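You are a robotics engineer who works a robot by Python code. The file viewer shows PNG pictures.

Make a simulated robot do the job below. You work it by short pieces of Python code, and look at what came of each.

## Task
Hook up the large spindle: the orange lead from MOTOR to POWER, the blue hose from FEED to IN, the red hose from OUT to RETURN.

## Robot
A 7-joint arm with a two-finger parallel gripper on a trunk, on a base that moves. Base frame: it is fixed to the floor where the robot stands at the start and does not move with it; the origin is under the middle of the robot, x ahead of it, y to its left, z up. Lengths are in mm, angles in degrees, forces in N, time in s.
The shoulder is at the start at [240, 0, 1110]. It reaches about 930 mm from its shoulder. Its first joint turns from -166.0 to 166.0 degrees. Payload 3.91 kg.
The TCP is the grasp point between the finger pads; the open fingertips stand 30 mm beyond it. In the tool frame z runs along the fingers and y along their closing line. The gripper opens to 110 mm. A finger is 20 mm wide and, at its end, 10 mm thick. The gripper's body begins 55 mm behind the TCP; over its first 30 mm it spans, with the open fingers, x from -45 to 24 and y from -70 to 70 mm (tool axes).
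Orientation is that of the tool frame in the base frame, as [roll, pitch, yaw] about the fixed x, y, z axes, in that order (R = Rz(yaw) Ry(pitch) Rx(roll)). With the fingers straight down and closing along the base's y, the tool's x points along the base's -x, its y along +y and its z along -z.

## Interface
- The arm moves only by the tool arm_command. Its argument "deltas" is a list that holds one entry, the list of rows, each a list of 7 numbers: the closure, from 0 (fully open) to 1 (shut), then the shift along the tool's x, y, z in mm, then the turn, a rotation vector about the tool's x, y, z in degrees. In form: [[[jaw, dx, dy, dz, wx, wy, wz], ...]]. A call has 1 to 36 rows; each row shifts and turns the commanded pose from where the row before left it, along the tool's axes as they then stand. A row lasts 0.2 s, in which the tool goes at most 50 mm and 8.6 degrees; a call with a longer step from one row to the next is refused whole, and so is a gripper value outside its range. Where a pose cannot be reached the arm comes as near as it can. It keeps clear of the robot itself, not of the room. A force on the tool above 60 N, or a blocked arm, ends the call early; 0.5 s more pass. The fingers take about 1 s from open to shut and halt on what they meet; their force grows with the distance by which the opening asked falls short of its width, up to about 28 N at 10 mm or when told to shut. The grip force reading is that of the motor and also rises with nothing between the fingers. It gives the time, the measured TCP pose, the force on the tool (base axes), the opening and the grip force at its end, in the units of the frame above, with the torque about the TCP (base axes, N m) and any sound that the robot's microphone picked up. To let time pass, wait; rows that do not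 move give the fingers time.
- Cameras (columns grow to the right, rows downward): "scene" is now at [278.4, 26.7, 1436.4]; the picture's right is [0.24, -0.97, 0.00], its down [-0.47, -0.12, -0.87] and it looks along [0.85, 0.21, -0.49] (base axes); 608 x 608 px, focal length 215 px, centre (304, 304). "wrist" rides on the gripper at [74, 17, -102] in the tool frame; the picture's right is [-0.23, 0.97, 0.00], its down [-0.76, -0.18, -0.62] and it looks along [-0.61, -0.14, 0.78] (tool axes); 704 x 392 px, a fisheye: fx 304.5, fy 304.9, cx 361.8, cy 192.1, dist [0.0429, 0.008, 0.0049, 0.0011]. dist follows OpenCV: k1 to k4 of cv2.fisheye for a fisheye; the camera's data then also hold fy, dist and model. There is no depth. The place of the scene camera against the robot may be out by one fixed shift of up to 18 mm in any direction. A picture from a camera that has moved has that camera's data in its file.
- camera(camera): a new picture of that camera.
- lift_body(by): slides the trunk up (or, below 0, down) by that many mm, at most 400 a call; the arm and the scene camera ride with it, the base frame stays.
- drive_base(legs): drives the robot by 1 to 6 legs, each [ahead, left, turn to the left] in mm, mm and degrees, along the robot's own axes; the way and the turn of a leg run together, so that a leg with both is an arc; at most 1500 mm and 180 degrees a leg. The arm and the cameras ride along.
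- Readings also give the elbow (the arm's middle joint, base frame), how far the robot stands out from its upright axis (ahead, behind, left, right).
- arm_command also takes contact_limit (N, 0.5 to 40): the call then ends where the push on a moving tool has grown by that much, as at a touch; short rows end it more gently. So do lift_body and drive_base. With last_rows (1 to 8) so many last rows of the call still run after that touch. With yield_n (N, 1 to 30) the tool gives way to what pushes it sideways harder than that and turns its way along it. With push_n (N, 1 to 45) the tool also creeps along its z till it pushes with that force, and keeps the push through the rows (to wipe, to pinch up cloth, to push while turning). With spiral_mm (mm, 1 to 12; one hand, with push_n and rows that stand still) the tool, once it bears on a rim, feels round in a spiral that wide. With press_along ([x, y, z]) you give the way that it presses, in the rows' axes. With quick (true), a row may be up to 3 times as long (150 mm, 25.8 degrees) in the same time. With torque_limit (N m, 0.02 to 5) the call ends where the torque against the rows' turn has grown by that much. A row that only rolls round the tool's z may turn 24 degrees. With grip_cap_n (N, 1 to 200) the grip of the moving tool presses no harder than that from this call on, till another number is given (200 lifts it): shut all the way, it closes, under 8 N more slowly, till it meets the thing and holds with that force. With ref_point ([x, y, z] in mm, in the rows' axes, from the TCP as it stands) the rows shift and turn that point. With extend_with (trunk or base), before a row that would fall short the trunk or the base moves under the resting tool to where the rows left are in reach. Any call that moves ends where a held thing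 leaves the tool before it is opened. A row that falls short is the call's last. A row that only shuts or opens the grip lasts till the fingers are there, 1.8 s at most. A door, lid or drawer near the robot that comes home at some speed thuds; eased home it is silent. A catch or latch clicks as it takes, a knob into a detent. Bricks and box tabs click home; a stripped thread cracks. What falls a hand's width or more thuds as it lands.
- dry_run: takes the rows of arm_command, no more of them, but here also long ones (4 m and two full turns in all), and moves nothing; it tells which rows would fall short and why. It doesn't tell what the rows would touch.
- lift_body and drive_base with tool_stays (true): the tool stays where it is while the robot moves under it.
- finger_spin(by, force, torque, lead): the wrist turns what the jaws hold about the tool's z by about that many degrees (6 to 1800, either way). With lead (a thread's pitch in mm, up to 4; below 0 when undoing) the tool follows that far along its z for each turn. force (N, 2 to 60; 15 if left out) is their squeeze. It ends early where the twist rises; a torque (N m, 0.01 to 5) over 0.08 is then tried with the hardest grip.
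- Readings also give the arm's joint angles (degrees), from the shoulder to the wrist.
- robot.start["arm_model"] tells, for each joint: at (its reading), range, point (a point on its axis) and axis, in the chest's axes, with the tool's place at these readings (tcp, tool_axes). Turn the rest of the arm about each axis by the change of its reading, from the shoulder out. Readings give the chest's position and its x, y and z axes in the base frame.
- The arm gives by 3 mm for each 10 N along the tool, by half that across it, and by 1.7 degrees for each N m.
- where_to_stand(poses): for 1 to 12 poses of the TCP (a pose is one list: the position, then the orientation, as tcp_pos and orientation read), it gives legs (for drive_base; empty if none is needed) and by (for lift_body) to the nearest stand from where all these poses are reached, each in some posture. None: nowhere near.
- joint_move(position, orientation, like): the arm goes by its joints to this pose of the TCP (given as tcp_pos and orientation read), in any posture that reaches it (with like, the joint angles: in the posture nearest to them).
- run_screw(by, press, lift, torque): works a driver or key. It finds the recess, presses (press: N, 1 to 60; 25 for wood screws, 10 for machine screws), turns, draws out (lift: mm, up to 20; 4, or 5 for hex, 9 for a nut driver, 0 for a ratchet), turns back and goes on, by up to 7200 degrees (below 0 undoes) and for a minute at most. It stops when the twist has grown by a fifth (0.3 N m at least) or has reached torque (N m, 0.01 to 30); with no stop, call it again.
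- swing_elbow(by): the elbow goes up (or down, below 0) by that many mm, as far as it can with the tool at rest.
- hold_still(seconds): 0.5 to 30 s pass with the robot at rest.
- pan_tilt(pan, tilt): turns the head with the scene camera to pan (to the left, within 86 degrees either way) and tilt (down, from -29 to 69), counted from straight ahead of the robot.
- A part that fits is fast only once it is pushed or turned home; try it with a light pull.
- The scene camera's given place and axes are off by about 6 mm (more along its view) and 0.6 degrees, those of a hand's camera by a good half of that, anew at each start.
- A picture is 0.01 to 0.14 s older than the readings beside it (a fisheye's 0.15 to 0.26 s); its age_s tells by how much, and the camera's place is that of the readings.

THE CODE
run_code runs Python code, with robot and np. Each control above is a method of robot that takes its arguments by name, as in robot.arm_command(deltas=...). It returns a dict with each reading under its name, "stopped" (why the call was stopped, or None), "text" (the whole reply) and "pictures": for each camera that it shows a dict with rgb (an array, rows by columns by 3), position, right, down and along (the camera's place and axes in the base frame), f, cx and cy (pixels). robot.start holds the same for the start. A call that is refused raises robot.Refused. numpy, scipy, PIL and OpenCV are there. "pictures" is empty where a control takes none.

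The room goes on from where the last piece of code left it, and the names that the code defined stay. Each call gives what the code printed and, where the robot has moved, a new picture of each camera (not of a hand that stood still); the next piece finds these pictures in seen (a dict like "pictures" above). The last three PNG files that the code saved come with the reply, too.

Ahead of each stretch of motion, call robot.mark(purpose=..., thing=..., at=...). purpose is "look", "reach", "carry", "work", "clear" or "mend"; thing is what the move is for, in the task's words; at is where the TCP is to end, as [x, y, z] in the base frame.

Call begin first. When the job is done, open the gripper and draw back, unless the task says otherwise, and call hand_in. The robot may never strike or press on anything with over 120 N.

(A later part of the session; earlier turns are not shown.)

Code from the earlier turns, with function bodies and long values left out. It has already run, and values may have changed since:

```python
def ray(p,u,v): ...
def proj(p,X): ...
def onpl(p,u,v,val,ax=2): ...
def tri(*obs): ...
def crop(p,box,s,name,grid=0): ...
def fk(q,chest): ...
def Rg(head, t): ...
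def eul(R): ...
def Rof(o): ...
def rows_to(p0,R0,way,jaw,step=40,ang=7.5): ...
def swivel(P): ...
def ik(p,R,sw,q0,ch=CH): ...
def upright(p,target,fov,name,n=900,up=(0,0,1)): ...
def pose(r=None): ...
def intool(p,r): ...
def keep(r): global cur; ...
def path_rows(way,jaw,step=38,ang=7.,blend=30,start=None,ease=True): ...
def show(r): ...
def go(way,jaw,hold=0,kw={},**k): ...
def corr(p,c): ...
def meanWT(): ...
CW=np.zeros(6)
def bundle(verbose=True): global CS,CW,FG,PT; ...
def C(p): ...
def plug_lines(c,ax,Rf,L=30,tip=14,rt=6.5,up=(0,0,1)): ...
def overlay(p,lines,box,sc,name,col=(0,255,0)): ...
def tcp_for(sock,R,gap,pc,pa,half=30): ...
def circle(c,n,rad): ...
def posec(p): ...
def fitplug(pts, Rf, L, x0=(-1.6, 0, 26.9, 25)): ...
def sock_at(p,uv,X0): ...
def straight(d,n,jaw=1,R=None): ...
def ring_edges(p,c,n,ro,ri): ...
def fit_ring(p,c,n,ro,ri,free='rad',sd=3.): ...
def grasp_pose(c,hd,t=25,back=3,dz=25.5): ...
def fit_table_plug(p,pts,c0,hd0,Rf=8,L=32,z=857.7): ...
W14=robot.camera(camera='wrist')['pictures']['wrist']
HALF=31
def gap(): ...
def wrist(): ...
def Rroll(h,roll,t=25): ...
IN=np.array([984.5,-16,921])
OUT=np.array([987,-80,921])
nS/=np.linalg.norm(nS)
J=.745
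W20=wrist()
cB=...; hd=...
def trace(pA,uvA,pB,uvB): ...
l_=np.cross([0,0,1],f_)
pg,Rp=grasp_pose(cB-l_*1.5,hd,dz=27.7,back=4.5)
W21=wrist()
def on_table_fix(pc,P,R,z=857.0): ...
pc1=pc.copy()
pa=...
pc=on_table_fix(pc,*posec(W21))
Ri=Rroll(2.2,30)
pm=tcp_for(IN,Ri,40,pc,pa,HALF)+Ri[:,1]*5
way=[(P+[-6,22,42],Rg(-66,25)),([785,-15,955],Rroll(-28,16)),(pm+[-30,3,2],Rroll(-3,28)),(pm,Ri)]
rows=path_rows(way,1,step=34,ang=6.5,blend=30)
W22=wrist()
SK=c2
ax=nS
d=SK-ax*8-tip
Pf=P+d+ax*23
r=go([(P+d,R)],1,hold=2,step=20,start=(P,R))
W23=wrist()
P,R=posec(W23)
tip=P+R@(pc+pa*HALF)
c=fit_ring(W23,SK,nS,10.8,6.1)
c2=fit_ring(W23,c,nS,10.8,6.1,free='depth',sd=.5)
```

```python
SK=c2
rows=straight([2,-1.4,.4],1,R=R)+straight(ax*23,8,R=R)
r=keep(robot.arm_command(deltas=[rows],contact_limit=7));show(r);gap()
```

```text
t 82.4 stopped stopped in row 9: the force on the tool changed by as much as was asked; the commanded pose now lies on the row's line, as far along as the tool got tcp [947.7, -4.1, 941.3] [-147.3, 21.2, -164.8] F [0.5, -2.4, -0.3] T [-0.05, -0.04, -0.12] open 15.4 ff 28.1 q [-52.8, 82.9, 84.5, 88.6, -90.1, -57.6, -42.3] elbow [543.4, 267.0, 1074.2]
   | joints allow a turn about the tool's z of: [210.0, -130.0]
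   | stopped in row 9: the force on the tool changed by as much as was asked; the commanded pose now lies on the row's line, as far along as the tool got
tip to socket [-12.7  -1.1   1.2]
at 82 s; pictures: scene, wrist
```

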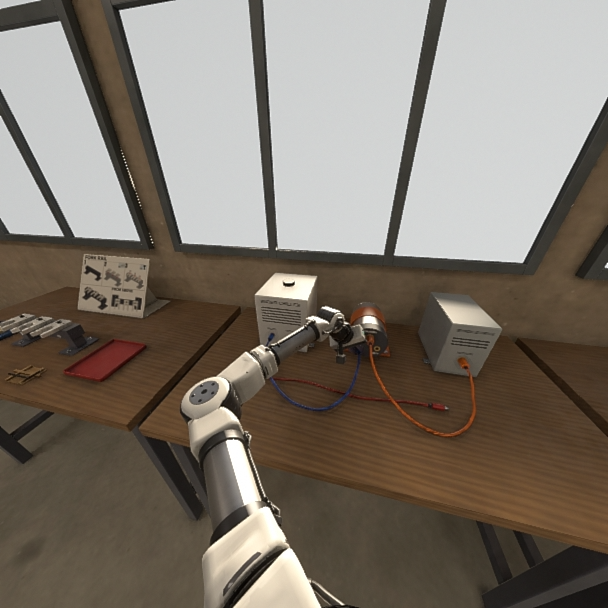

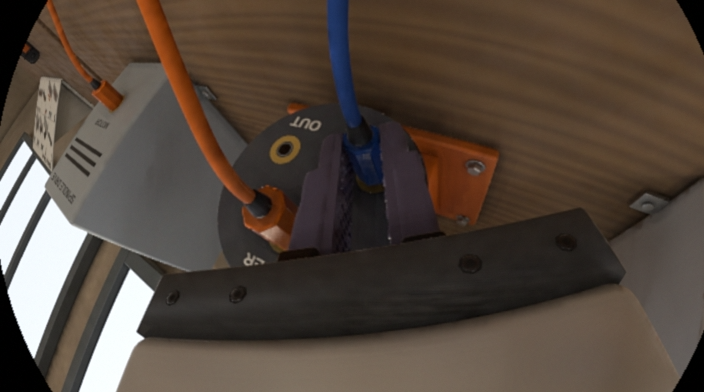

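```python
def home_and_pull(R,push=11.5):
    r=keep(robot.arm_command(deltas=[straight(ax*push,6,R=R)],contact_limit=28));show(r);gap()
    if 'snap' in r['text'] and r['stopped'] is None:
        F=-np.array(r['wrist_force'])@ax;back=(F+5.5)/2.9
        r=keep(robot.arm_command(deltas=[straight(-ax*back,4,R=R)+[[1,0,0,0,0,0,0]]*2],contact_limit=min(40,F+10)));show(r);gap()
    return r
r=home_and_pull(R)
W24=wrist();S24=robot.camera(camera='scene')['pictures']['scene']
crop(W24,(230,95,410,265),6,'a.png',10)
crop(S24,(410,385,470,425),16,'b.png',5)
```

```text
t 83.8 stopped None tcp [952.8, -4.0, 941.5] [-147.6, 20.8, -165.1] F [-15.8, -1.8, -3.2] T [-0.04, 0.31, -0.21] open 15.4 ff 28.4 q [-51.6, 82.8, 84.1, 86.5, -90.8, -58.4, -41.0] elbow [547.6, 258.3, 1071.4]
   | joints allow a turn about the tool's z of: [210.0, -130.0]
   | heard: snap
tip to socket [-17.6  -1.1   1.5]
t 85.2 stopped None tcp [952.5, -4.3, 941.1] [-147.4, 21.4, -164.7] F [4.6, -3.3, -1.7] T [-0.01, -0.02, -0.06] open 15.4 ff 28.6 q [-52.1, 82.7, 84.1, 87.7, -89.7, -57.8, -42.0] elbow [548.6, 259.9, 1069.7]
   | mean force: [5.3, -3.27, -2.2]
   | joints allow a turn about the tool's z of: [210.0, -130.0]
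tip to socket [-17.6  -1.1   1.3]
at 85 s; pictures: scene, wrist, a.png, b.png
```

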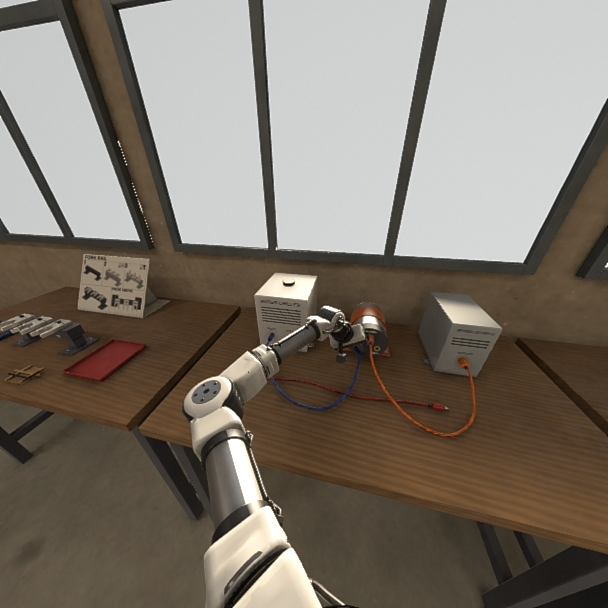

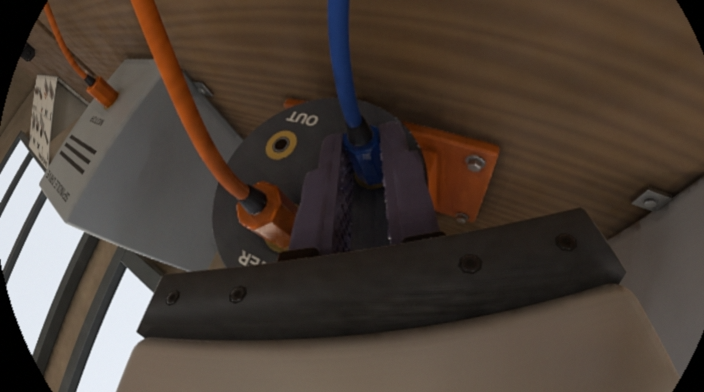

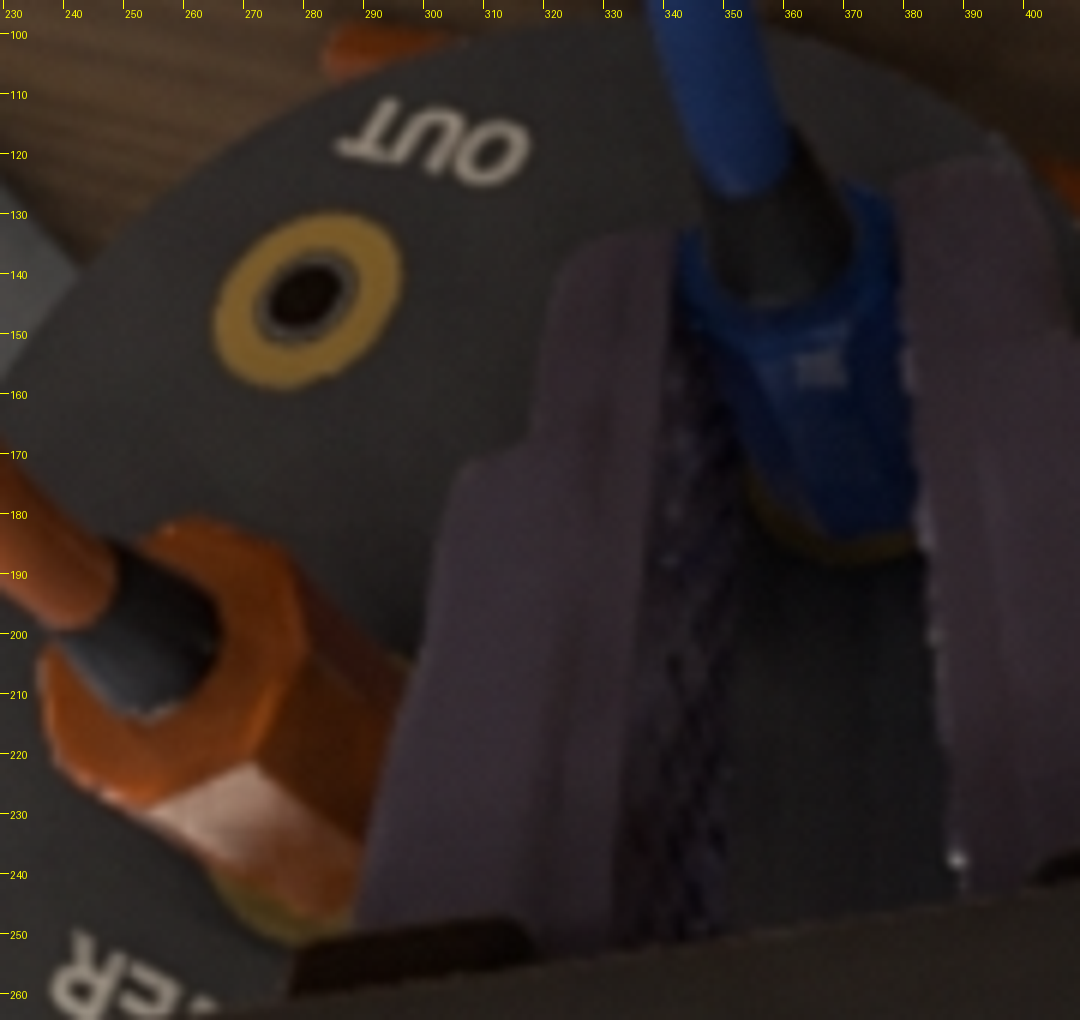

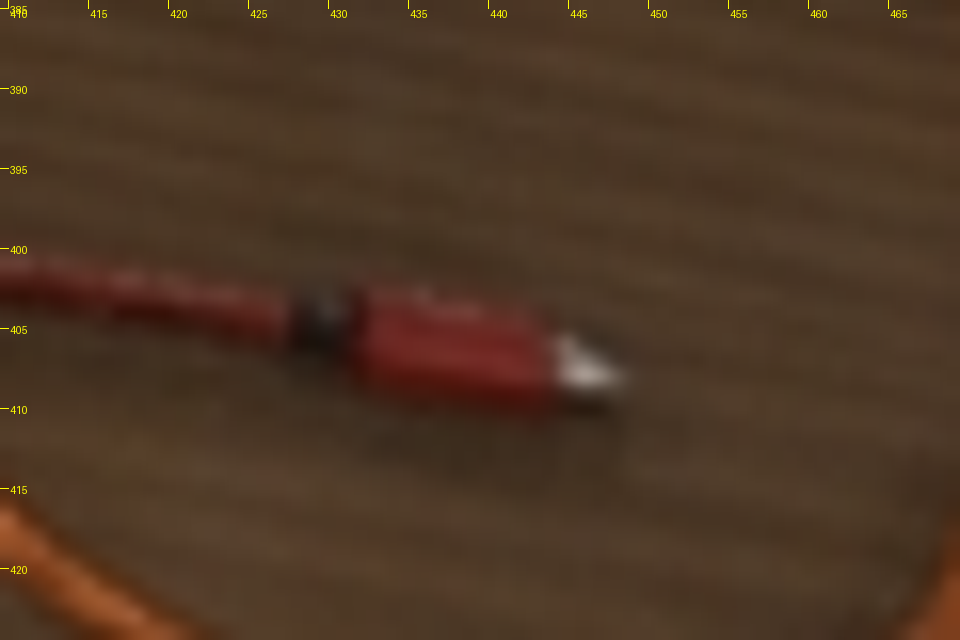

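```python
cO=fit_ring(W24,onpl(C(W24),280.5,144.3,989,0),nS,10.8,6.1);cO2=fit_ring(W24,cO,nS,10.77,5.95,free='depth',sd=5)
Sc=C(S24)
a_,b_,t_=[onpl(Sc,*uv,857.2) for uv in((432,405.3),(443.7,407),(448.5,407.8))];print(a_,b_,t_)
print('by hand camera',onpl(C(W21),467,214,857.2),onpl(C(W20),453.5,176.5,857.2))
hd=np.degrees(np.arctan2(*(t_-a_)[1::-1]));print(hd);cB=(a_+b_)/2+[-3,3,0]
pg,Rp=grasp_pose(cB,hd,dz=28,back=4)
P,R=pose();Ro=Rroll(2.2,-30)
way=[(P-50*R[:,2]+[-8,0,0],R),([865,-60,1035],Rroll(-35,5)),(pg-45*Rp[:,2]+[0,0,25],Rg(hd+8,25)),(pg-45*Rp[:,2],Rp)]
d=robot.dry_run(deltas=[rows_to(P,R,way+[(pg,Rp),(pg+[0,0,40],Rp),([870,-150,960],Rroll(-40,-15)),(tcp_for(OUT,Ro,40,pc,pa),Ro),(tcp_for(OUT,Ro,-25,pc,pa),Ro)],.62,step=200,ang=30)]);print(d['text'])
assert 'every row' in d['text']
robot.mark(purpose="clear",thing="blue hose",at=way[0][0].tolist())
rows=[[J,0,0,0,0,0,0]]+path_rows(way[:1],J,step=30)
r=keep(robot.arm_command(deltas=[rows]));show(r)
robot.mark(purpose="reach",thing="red hose",at=pg.tolist())
r=go(way[1:],(J,.69),step=40,blend=45,hold=2);J=.69
W25=wrist();f_=np.array([np.cos(np.radians(hd)),np.sin(np.radians(hd)),0])
overlay(C(W25),plug_lines(cB,f_,8.1,32,15,3.7),(325,55,435,165),9,'a.png')
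crop(W25,(325,55,435,165),9,'b.png',10)
```

```text
ring [989.  -81.  918.7] radii [10.94, 6.07] n 91 med res 0.05 uv [280.5 144.2]
ring [986.6 -79.1 919.8] radii [10.77, 5.95] n 90 med res 0.05 uv [280.5 144.2]
[ 836.7 -243.5  857.2] [ 838.8 -275.9  857.2] [ 839.3 -288.9  857.2]
by hand camera [ 839.4 -250.1  857.2] [ 836.4 -243.7  857.2]
-86.69295975857315
every row is in reach
t 87.3 stopped None tcp [919.9, 19.0, 979.7] [-147.5, 21.5, -164.7] F [-0.3, 0.5, -0.4] T [-0.01, 0.01, -0.01] open 27.5 ff 0.0 q [-58.0, 85.0, 81.8, 94.1, -92.2, -60.7, -43.1] elbow [523.1, 286.0, 1090.4]
   | joints allow a turn about the tool's z of: [210.0, -130.0]
t 91.0 stopped None tcp [834.6, -221.8, 923.5] [179.9, 25.0, 93.5] F [-0.2, 0.7, -0.5] T [-0.01, -0.01, -0.04] open 33.6 ff 0.1 q [-32.0, 84.9, 85.9, 93.1, -96.3, -71.8, 27.3] elbow [620.7, 160.9, 1086.9]
   | mean force: [0.35, -0.17, -0.24]
   | joints allow a turn about the tool's z of: [140.0, -200.0]
at 91 s; pictures: scene, wrist, a.png, b.png
```

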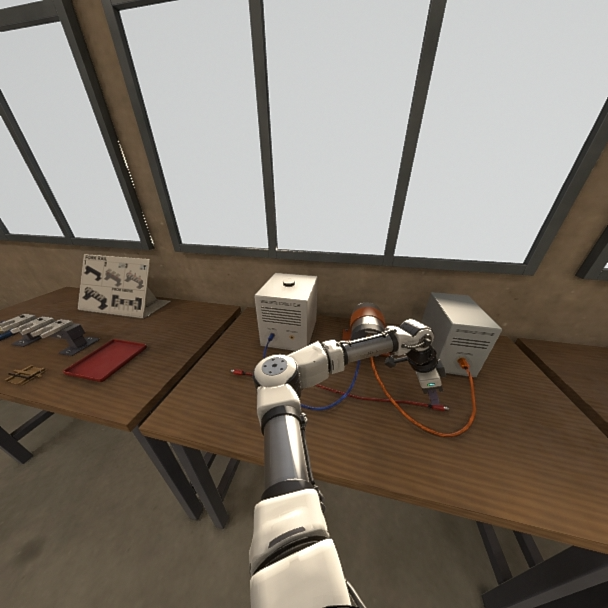

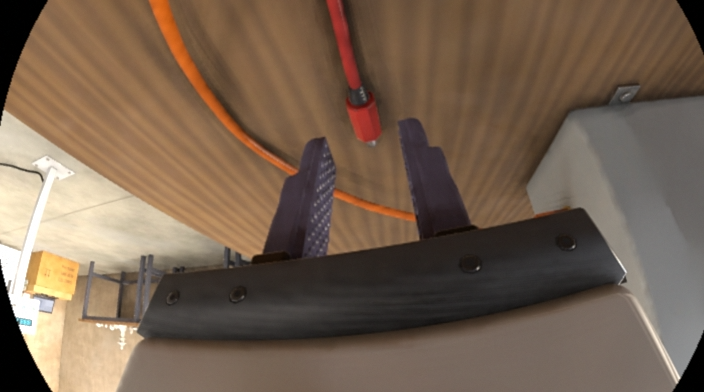

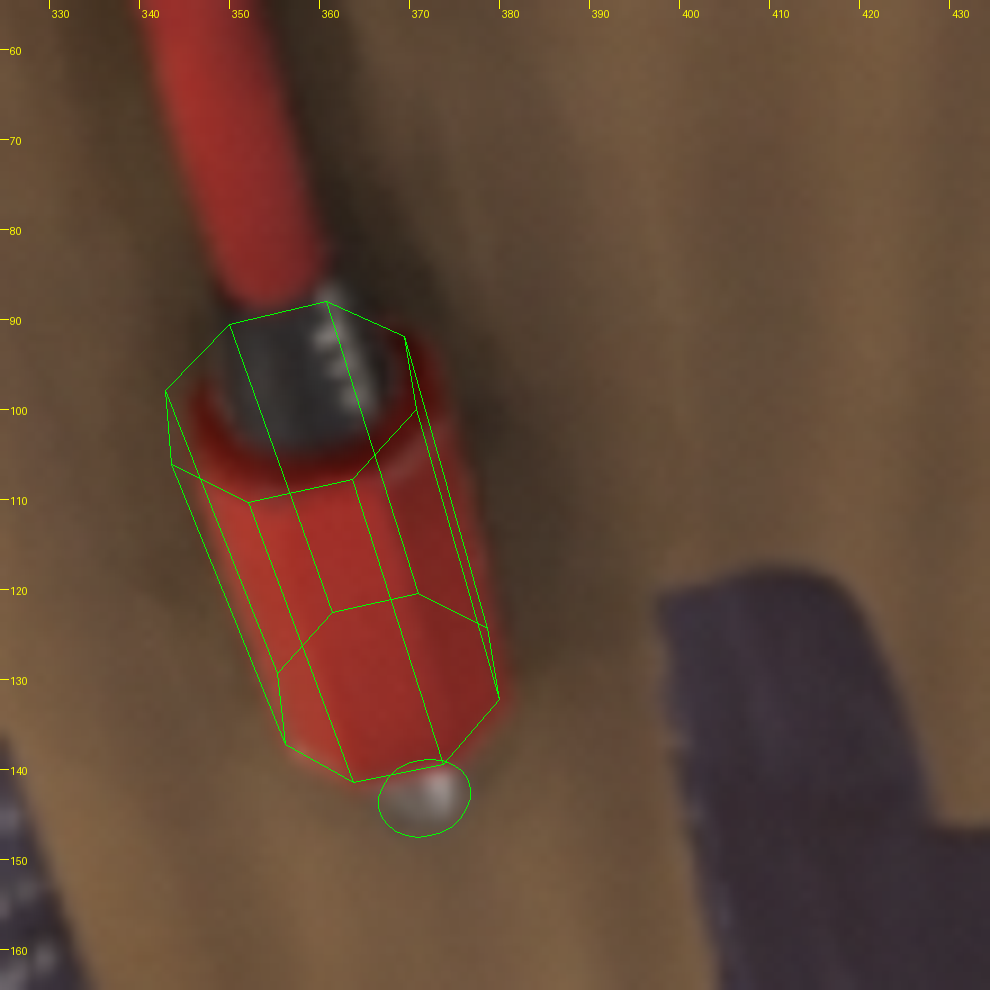

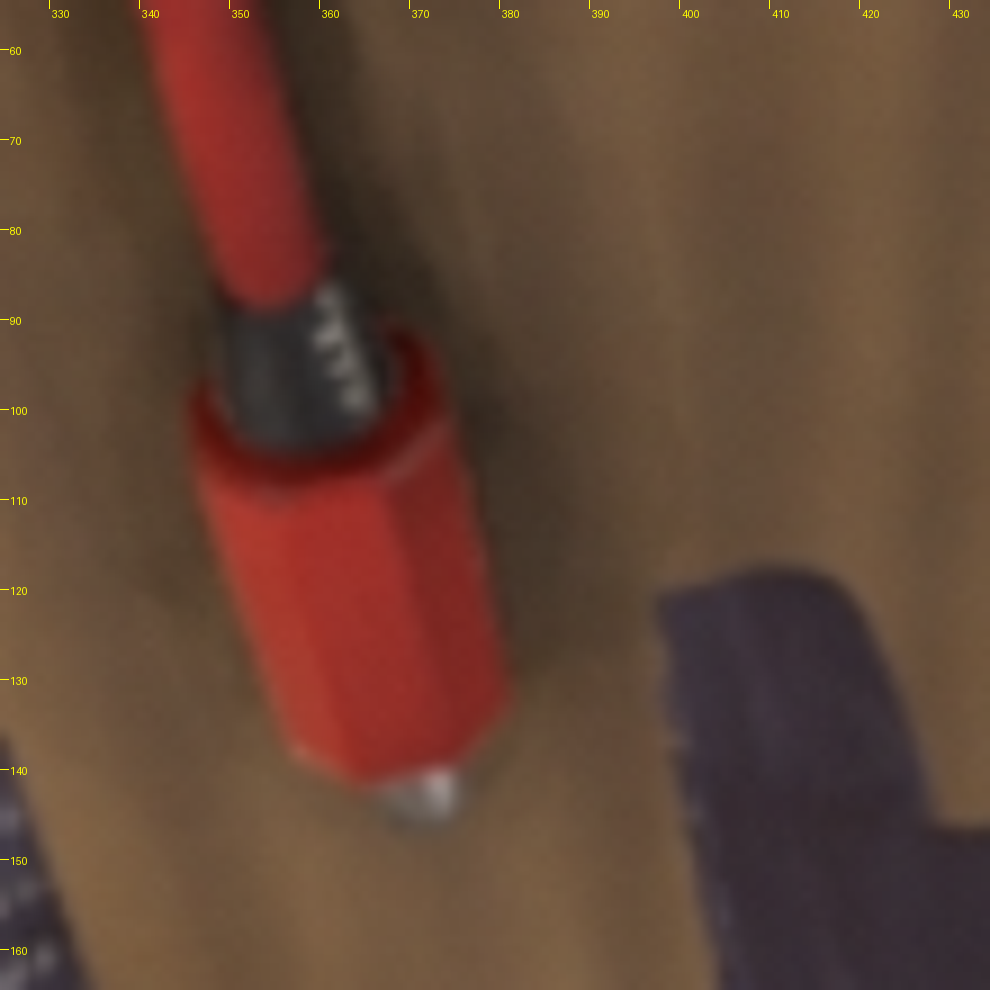

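```python
cB,hd=fit_table_plug(W25,[(-1,112.5,355.5,109.7),(-1,67.5,366.7,107.3),(-1,202.5,345.3,98.5),(-1,157.5,346,106.5),(-1,-22.5,372.5,92.5),(-1,22.5,374,100.5),(1,112.5,364,142),(1,67.5,374.7,139.5),(1,157.5,356.5,138),(1,22.5,381.5,132.5)],cB,hd,z=857.2)
pg,Rp=grasp_pose(cB,hd,dz=27.7,back=4.5);print(pg)
robot.mark(purpose="reach",thing="red hose",at=pg.tolist())
P,R=posec(W25)
r=go([(pg,Rp)],J,step=22,start=(P,R))
assert r['stopped'] is None and abs(r['wrist_force'][2])<6
r=keep(robot.arm_command(deltas=[[[1,0,0,0,0,0,0]]]));show(r)
W26=wrist()
crop(W26,(325,100,405,200),11,'b.png',10)
```

```text
[ 835.8 -257.2  -88.7    8.2   31.9] [-0.5  0.7 -0.1  0.8  0.2 -0.8  0.2 -0.5 -0.  -0.2 -0.1 -0.   0.6 -0.2
  0.   0.4  0.3 -0.7 -0.6  0.3  0.3 -0.1]
[ 835.4 -241.   882.3]
t 92.3 stopped None tcp [835.9, -243.8, 883.6] [-180.0, 25.1, 91.4] F [-0.4, 0.5, 0.3] T [-0.02, -0.01, -0.02] open 33.6 ff 0.1 q [-28.9, 82.1, 88.7, 90.1, -94.3, -69.2, 29.7] elbow [629.9, 140.7, 1067.2]
   | joints allow a turn about the tool's z of: [140.0, -200.0]
t 93.1 stopped None tcp [836.0, -243.8, 883.5] [-180.0, 25.1, 91.4] F [0.9, 0.2, -0.6] T [0.01, 0.01, 0.0] open 15.3 ff 27.5 q [-28.9, 82.1, 88.7, 90.1, -94.3, -69.2, 29.7] elbow [629.9, 140.7, 1067.2]
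   | mean force: [-0.14, 0.07, -0.05]
   | joints allow a turn about the tool's z of: [140.0, -200.0]
at 93 s; pictures: scene, wrist, b.png
```

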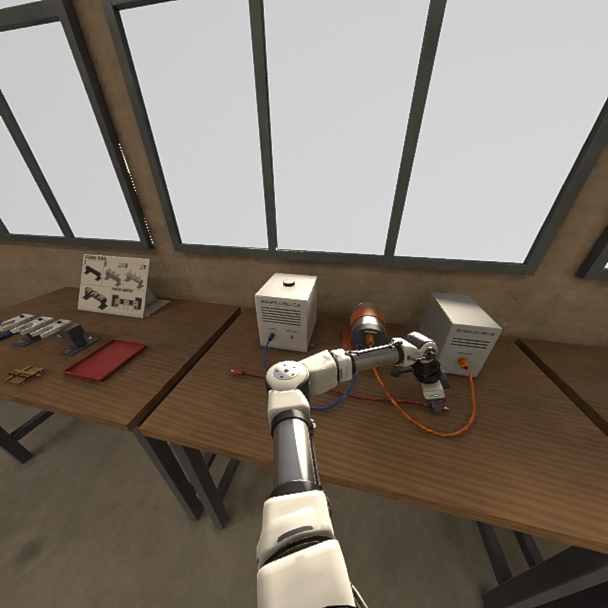

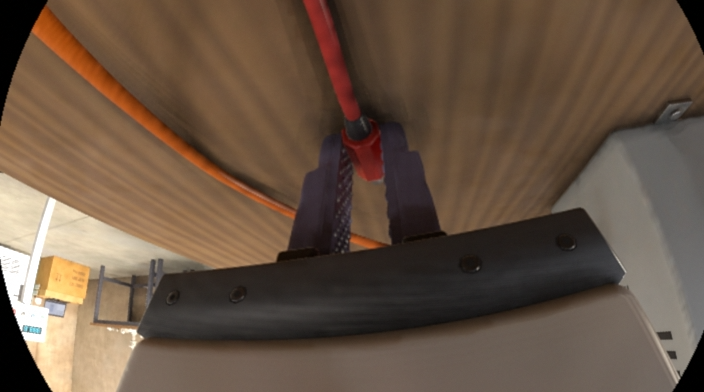

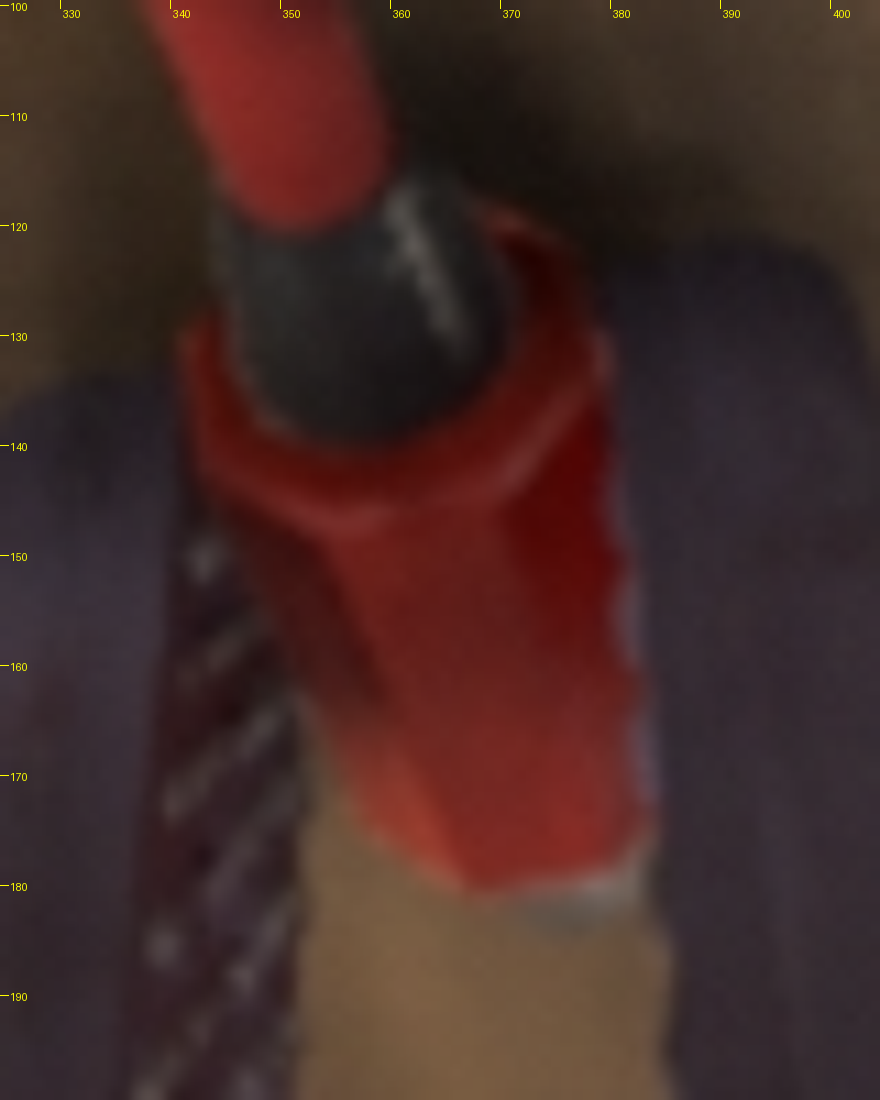

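```python
pc,pa=fitplug([(-1,112.5,353.7,147.3),(-1,67.5,369.3,144),(-1,202.5,341.3,129),(-1,157.5,342.7,141.5),(-1,-22.5,377,122),(-1,22.5,379,133.5),(1,112.5,367.5,181),(1,67.5,380.3,178.3),(1,157.5,358,175.5)],8.15,32,x0=(-2,0,29.5,25))
pcf=on_table_fix(pc,*posec(W26));print(pcf);pc=(pc+pcf)/2
OUT=np.array([988,-80.3,919.5])
P,R=pose();Ro=Rroll(2.2,-30)
pm=tcp_for(OUT,Ro,40,pc,pa,HALF)+Ro[:,1]*5;print(pm)
way=[(P+[6,0,50],Rg(-82,25)),([878,-160,955],Rroll(-35,-17)),(pm,Ro)]
rows=path_rows(way,1,step=34,ang=6.5,blend=30);d=robot.dry_run(deltas=[rows]);print(d['text'])
assert 'every row' in d['text']
robot.mark(purpose="carry",thing="red hose",at=tcp_for(OUT,Ro,-15,pc,pa,HALF).tolist())
r=go(way,1,step=34,ang=6.5,blend=30,hold=2)
W27=wrist();P,R=posec(W27)
overlay(C(W27),plug_lines(P+R@pc,R@pa,8.2,32,15,3.7,up=-R[:,2])+[circle(OUT,nS,4.3),circle(OUT,nS,10.8)],(325,105,405,235),9,'a.png')
```

```text
plug [-2.4  0.7 28.8 24.6] res [ 0.7 -0.2  0.   0.3 -0.7  0.5  0.4  0.5 -0.3 -0.6 -1.  -0.4 -1.1 -0.1
  1.1  0.   0.8  0.4  0.9 -0.8 -0.3 -0.4]
[-3.2  0.5 30.2]
[902.4 -92.4 943.4]
every row is in reach
t 97.2 stopped None tcp [901.7, -92.6, 944.8] [147.4, 21.2, 169.0] F [-0.9, -0.1, -0.7] T [-0.01, 0.04, 0.02] open 15.3 ff 27.9 q [-24.6, 100.3, 101.2, 91.5, -65.8, -95.6, -61.9] elbow [636.6, 116.9, 1171.5]
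   | mean force: [0.13, 0.03, -0.05]
   | joints allow a turn about the tool's z of: [240.0, -120.0]
at 97 s; pictures: scene, wrist, a.png
```

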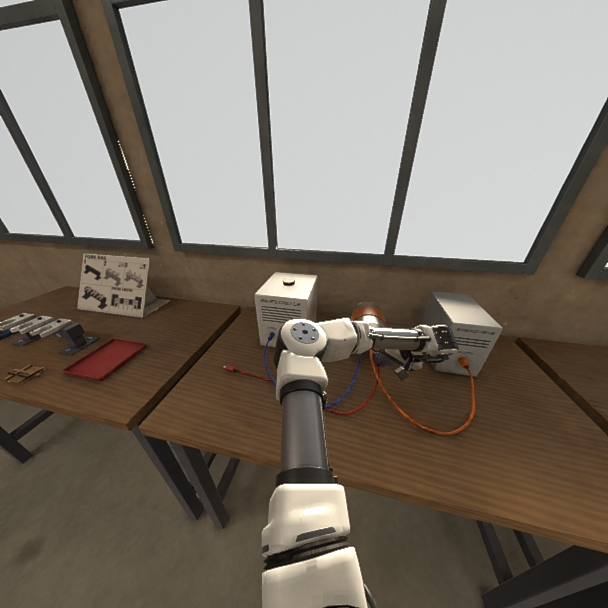

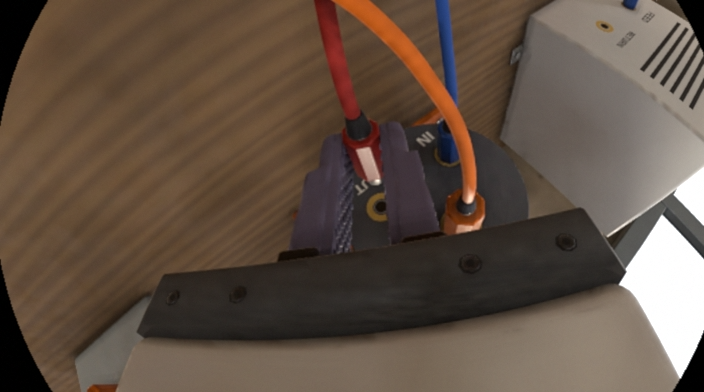

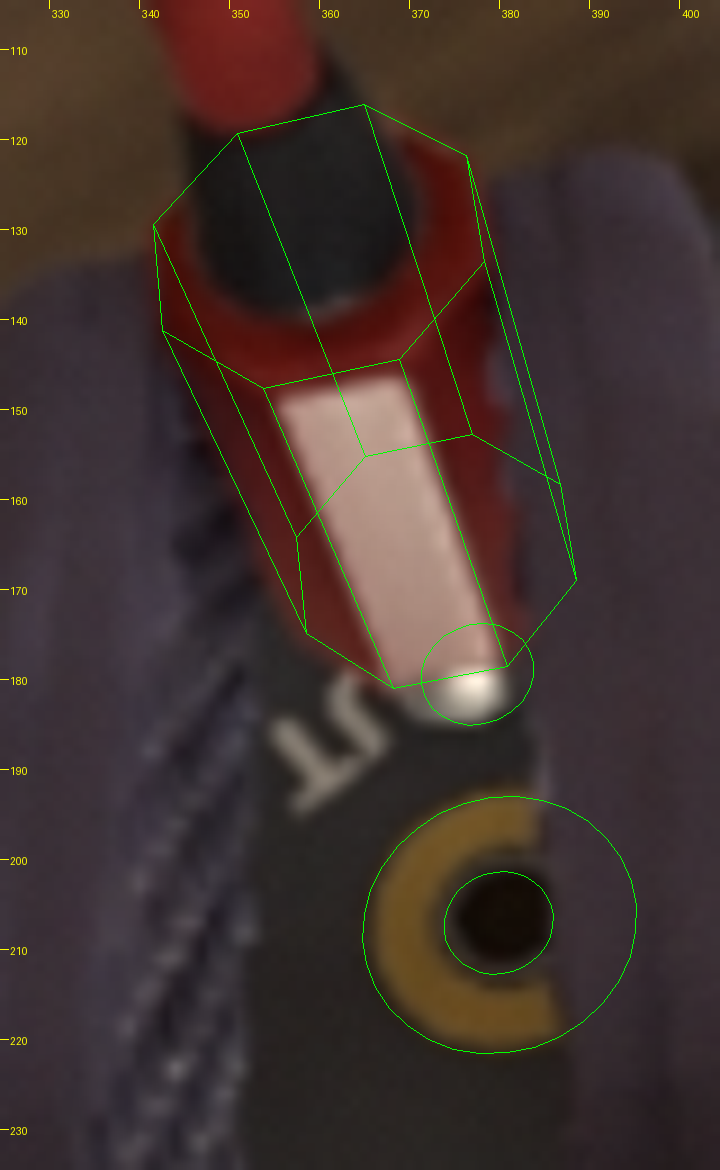

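```python
c=fit_ring(W27,OUT,nS,10.8,6.1);c2=fit_ring(W27,c,nS,10.77,5.95,free='depth',sd=1.5)
SK=c2;ax=nS;tip=P+R@(pc+pa*HALF);d=SK-ax*8-tip;print(d,np.round(R@pa,3).tolist())
Pf=P+d+ax*23
robot.mark(purpose="work",thing="red hose into OUT",at=Pf.tolist())
r=go([(P+d,R)],1,hold=2,step=20,start=(P,R));gap()
W28=wrist();P,R=posec(W28);tip=P+R@(pc+pa*HALF)
c=fit_ring(W28,SK,nS,10.8,6.1);print(c-tip)
c2=fit_ring(W28,c,nS,10.8,6.1,free='depth',sd=.5);print(c2-tip)
overlay(C(W28),[plug_lines(P+R@pc,R@pa,8.3,32,15,3.7)[2],circle(c2,nS,4.3),circle(c2,nS,10.8)],(345,160,405,220),16,'a.png')
```

```text
ring [988.  -79.4 919.6] radii [10.74, 5.99] n 71 med res 0.06 uv [381.  206.3]
ring [988.1 -79.4 919.5] radii [10.76, 5.96] n 71 med res 0.07 uv [381.  206.3]
[31.9 -2.5 -2.6] [0.999, 0.037, -0.001]
t 98.5 stopped None tcp [934.8, -95.3, 941.7] [147.2, 21.6, 168.8] F [-0.3, -1.6, -0.7] T [-0.04, -0.03, -0.01] open 15.3 ff 28.0 q [-21.7, 98.9, 101.5, 83.8, -64.2, -93.7, -57.8] elbow [642.9, 100.2, 1160.5]
   | mean force: [0.17, -0.08, 0.11]
   | joints allow a turn about the tool's z of: [230.0, -130.0]
tip to socket [ 7.7  1.  -0.7]
ring [988.1 -78.3 920.1] radii [10.9, 6.08] n 42 med res 0.05 uv [379.9 185.5]
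[ 8.7  0.5 -0.2]
ring [988.  -78.4 920.1] radii [10.81, 6.09] n 42 med res 0.07 uv [379.9 185.6]
[ 8.6  0.4 -0.2]
at 99 s; pictures: scene, wrist, a.png
```

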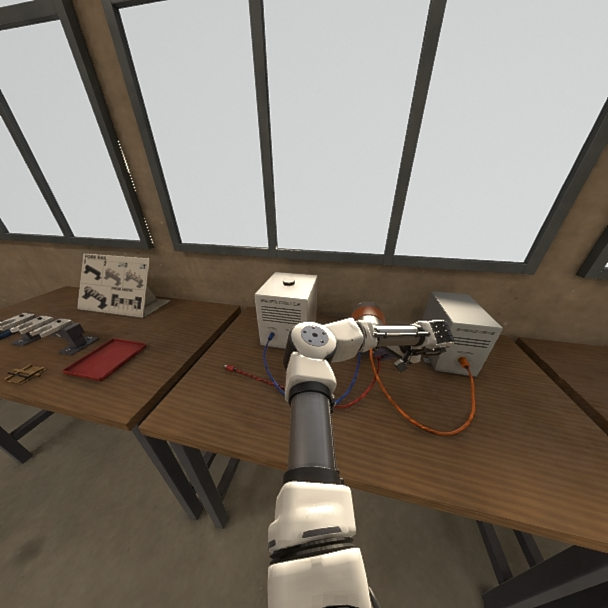

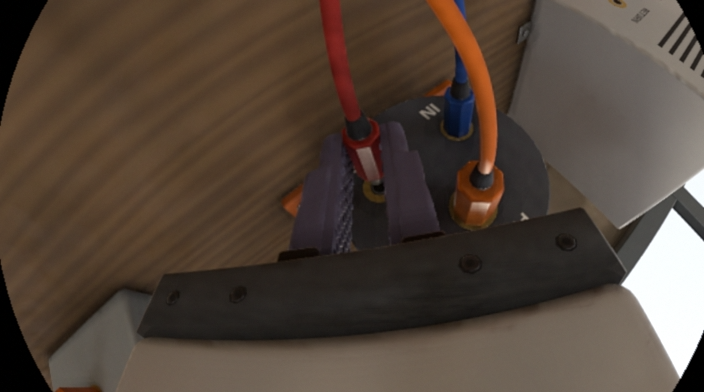

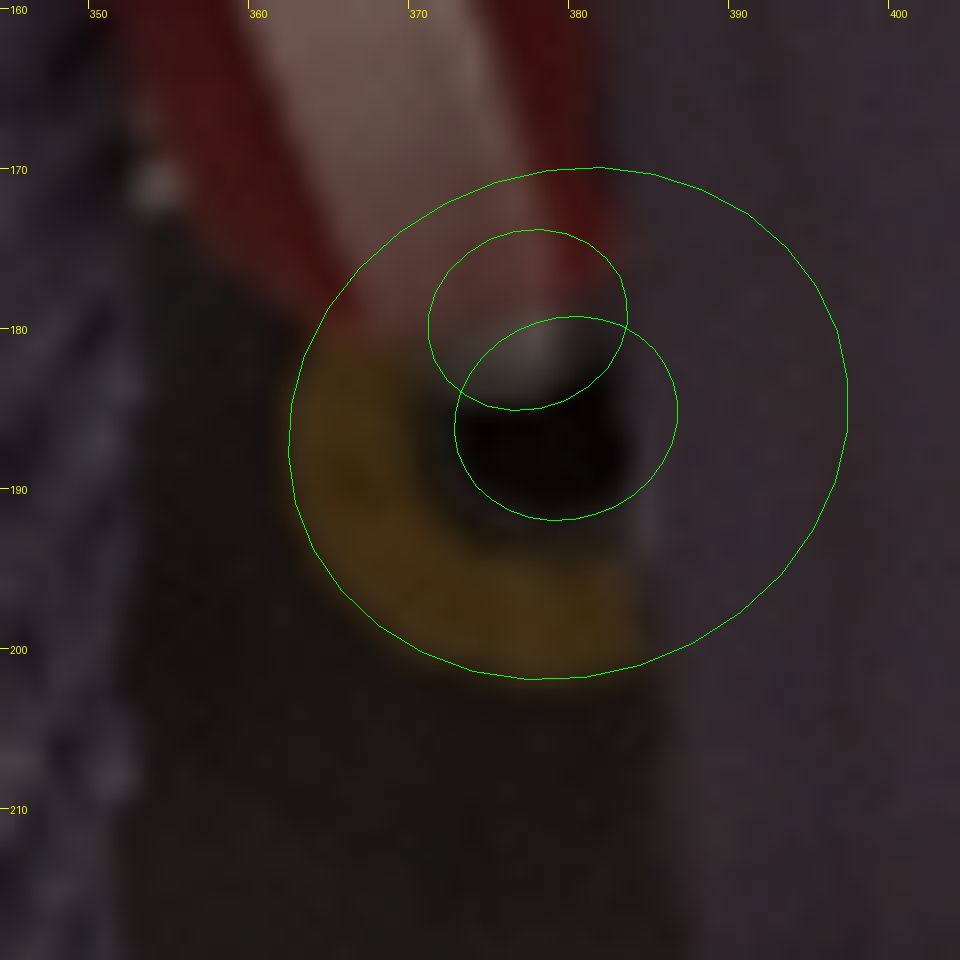

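```python
SK=c2
rows=straight(np.array([2,.15,-.2])+R[:,1]*.4,1,R=R)+straight(ax*24,8,R=R)
r=keep(robot.arm_command(deltas=[rows],contact_limit=7));show(r);gap()
P_,R_=pose();depth=-(SK-(P_+R_@(pc+pa*HALF)))@ax
if depth>6.5: r=home_and_pull(R,12)
W29=wrist();S29=robot.camera(camera='scene')['pictures']['scene']
crop(W29,(320,50,540,240),5,'a.png',10)
crop(S29,(205,330,405,430),8,'b.png',10)
```

```text
t 101.0 stopped stopped in row 9: the force on the tool changed by as much as was asked; the commanded pose now lies on the row's line, as far along as the tool got tcp [953.0, -94.1, 941.1] [147.1, 21.6, 168.8] F [3.0, 0.6, 2.3] T [0.05, -0.16, -0.05] open 15.3 ff 27.5 q [-19.8, 98.4, 102.2, 78.8, -63.8, -92.1, -55.2] elbow [648.3, 90.4, 1156.7]
   | joints allow a turn about the tool's z of: [230.0, -170.0]
   | stopped in row 9: the force on the tool changed by as much as was asked; the commanded pose now lies on the row's line, as far along as the tool got
tip to socket [-10.6   0.7   0.4]
t 102.5 stopped None tcp [958.8, -94.1, 942.7] [147.5, 20.5, 169.5] F [-20.2, 2.3, 1.6] T [0.11, 0.21, 0.23] open 15.3 ff 28.7 q [-18.7, 97.8, 101.9, 75.9, -64.5, -92.2, -53.4] elbow [651.0, 83.8, 1154.2]
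   | joints allow a turn about the tool's z of: [230.0, -170.0]
   | heard: snap
tip to socket [-15.8   0.3  -0.2]
t 103.8 stopped None tcp [957.9, -93.8, 940.8] [147.6, 21.7, 169.0] F [4.0, -1.3, 2.3] T [0.04, -0.14, -0.06] open 15.3 ff 28.1 q [-19.8, 97.9, 101.7, 78.0, -63.4, -91.7, -54.4] elbow [648.5, 87.3, 1155.9]
   | mean force: [3.73, -0.61, 1.73]
   | joints allow a turn about the tool's z of: [230.0, -170.0]
tip to socket [-15.5   0.6   0.8]
at 104 s; pictures: scene, wrist, a.png, b.png
```

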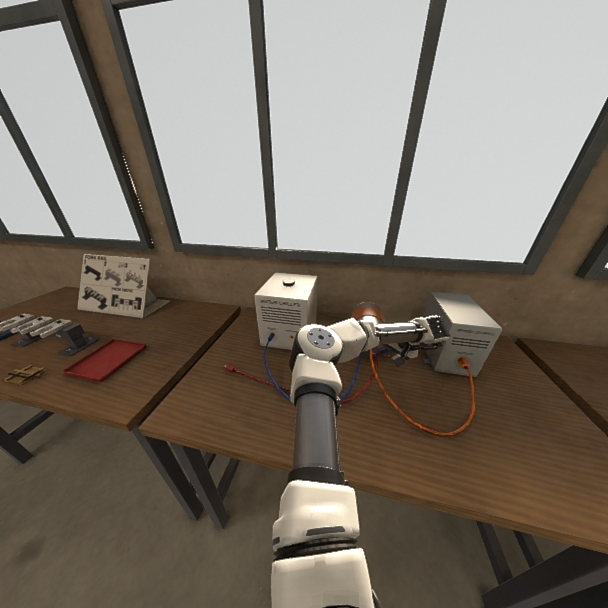

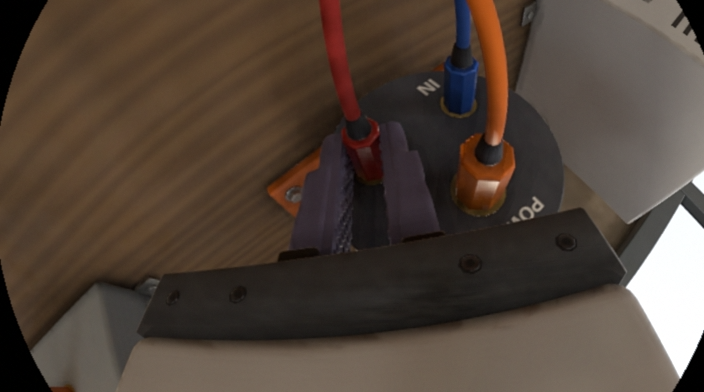

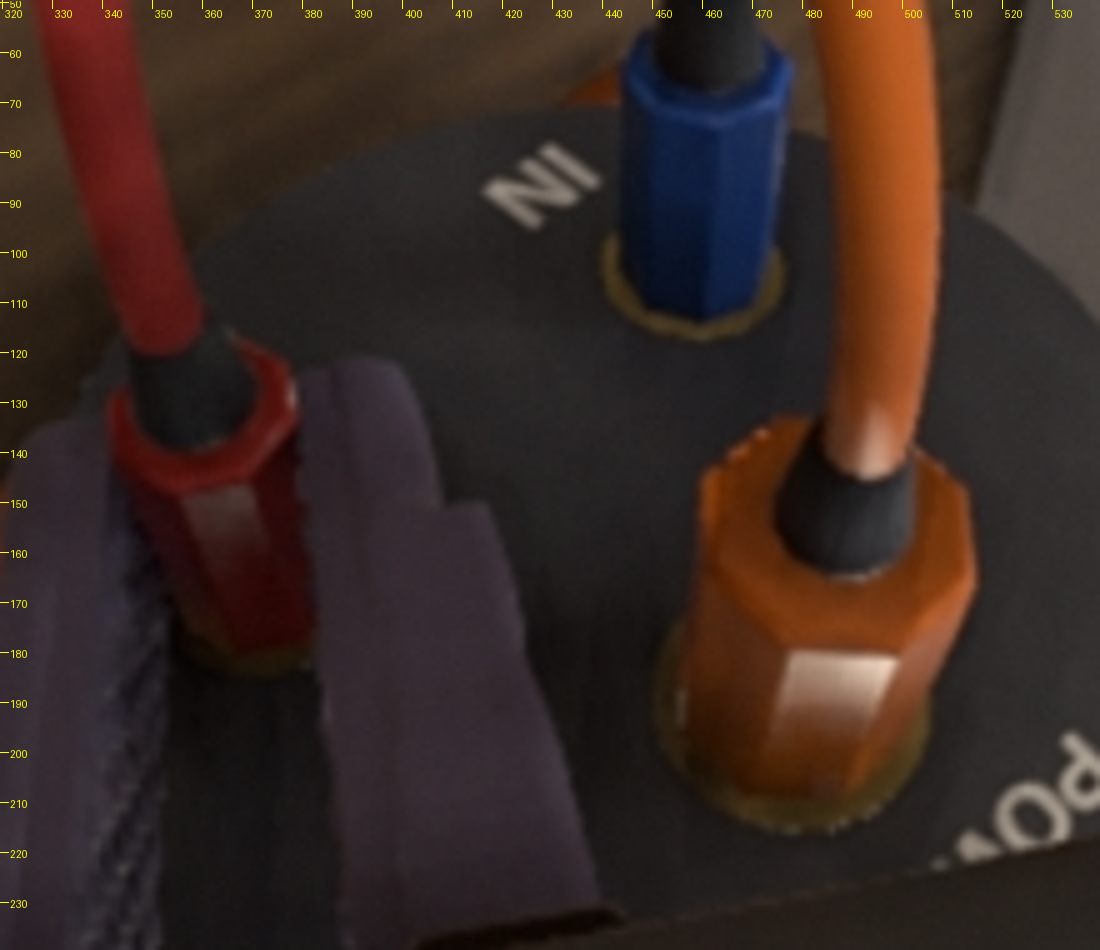

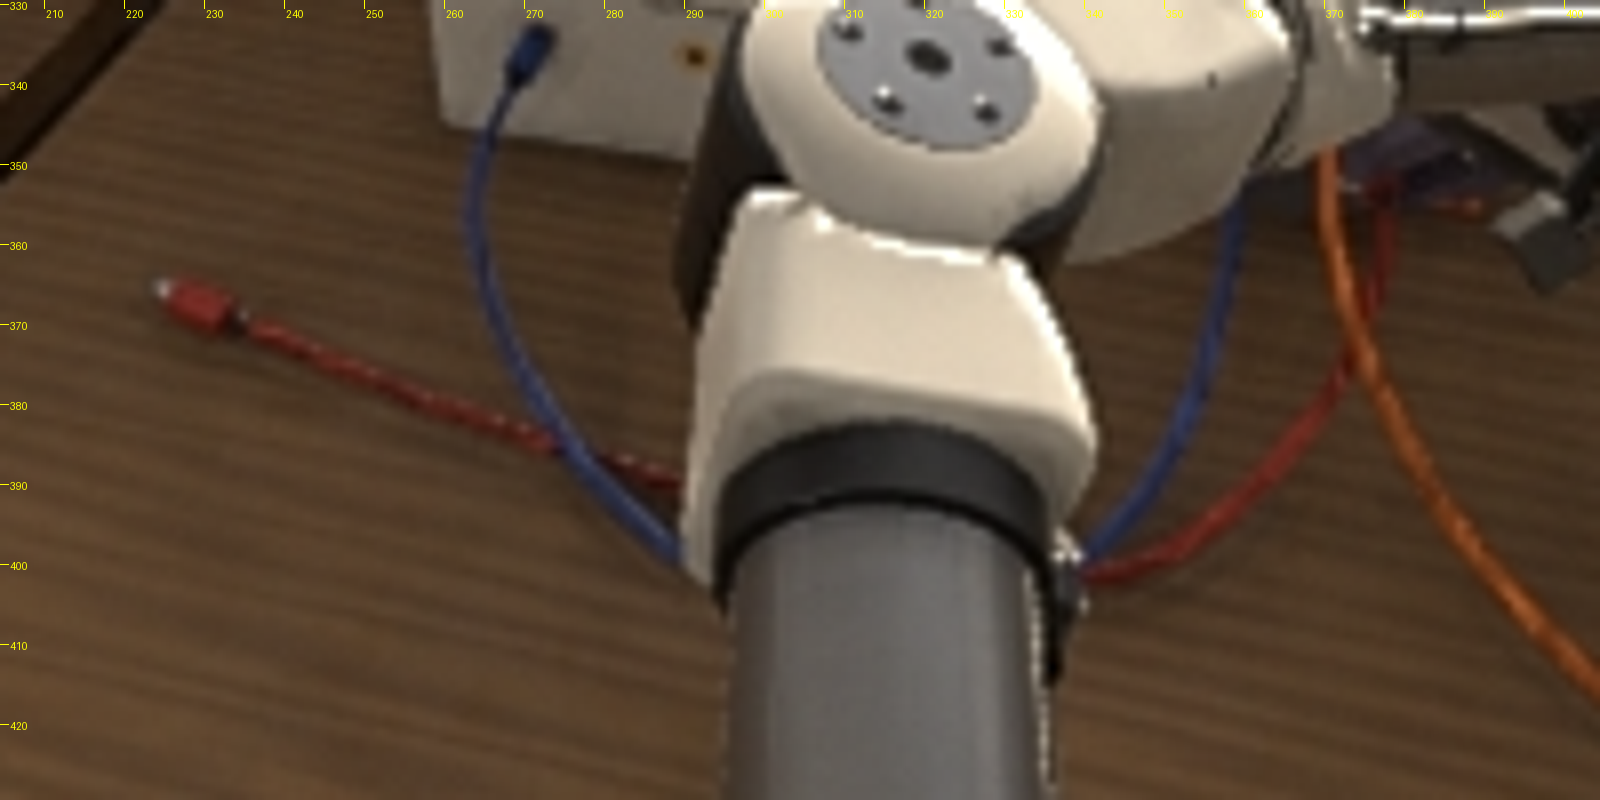

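```python
Sc=C(S29)
a_,b_,t_=[onpl(Sc,*uv,857.2) for uv in((233,368.6),(226,366.3),(223.5,365.3))];print(a_,b_,t_,onpl(Sc,245,373.7,853))
hd=np.degrees(np.arctan2(*(t_-onpl(Sc,237,370.2,857))[1::-1]));print(hd);cB=(a_+b_)/2+[-3,2,0]
pg,Rp=grasp_pose(cB,hd,dz=28,back=4)
RET=np.array([979,240,920.]);Rc=Rg(1.2,25)
P,R=pose()
way=[(P-52*R[:,2]+[-8,0,0],R),([870,-80,1040],Rroll(10,-18)),([820,230,1010],Rg(60,25)),(pg-45*Rp[:,2],Rp)]
d=robot.dry_run(deltas=[rows_to(P,R,way+[(pg,Rp),(pg+[-10,0,25],Rp),([680,350,920],Rg(60,25)),([720,270,1010],Rg(20,25)),(tcp_for(RET,Rc,40,pc,pa),Rc),(tcp_for(RET,Rc,-25,pc,pa),Rc)],.62,step=200,ang=30)]);print(d['text'])
assert 'every row' in d['text']
J=.745
robot.mark(purpose="clear",thing="red hose",at=way[0][0].tolist())
rows=[[J,0,0,0,0,0,0]]+path_rows(way[:1],J,step=30)
r=keep(robot.arm_command(deltas=[rows]));show(r)
robot.mark(purpose="reach",thing="red hose",at=pg.tolist())
r=go(way[1:],(J,.68),step=40,blend=45,hold=2);J=.68
W30=wrist();f_=np.array([np.cos(np.radians(hd)),np.sin(np.radians(hd)),0])
overlay(C(W30),plug_lines(cB,f_,8.1,32,15,3.7),(315,55,425,165),9,'a.png')
crop(W30,(315,55,425,165),9,'b.png',10)
S30=robot.camera(camera='scene')['pictures']['scene'];crop(S30,(215,320,415,430),7,'c.png',10)
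```

```text
[826.7 419.2 857.2] [830.7 450.3 857.2] [833.  462.1 857.2] [818.5 367.6 853. ]
80.95629601791167
every row is in reach
t 106.0 stopped None tcp [927.0, -118.2, 981.7] [147.3, 21.3, 168.7] F [-1.0, 0.1, 0.0] T [0.0, 0.01, -0.03] open 28.4 ff 0.1 q [-19.3, 100.7, 98.1, 82.7, -66.0, -97.7, -56.5] elbow [644.3, 82.1, 1176.9]
   | joints allow a turn about the tool's z of: [230.0, -130.0]
t 109.9 stopped None tcp [819.4, 402.6, 924.2] [-179.7, 24.7, -98.8] F [-0.2, 0.1, 0.1] T [0.01, 0.03, 0.01] open 35.5 ff 0.0 q [-71.9, 89.0, 90.0, 79.8, -64.4, -89.2, -89.2] elbow [446.5, 330.1, 1111.0]
   | mean force: [0.24, 0.46, 0.13]
   | joints allow a turn about the tool's z of: [260.0, -140.0]
at 110 s; pictures: scene, wrist, a.png, b.png, c.png
```

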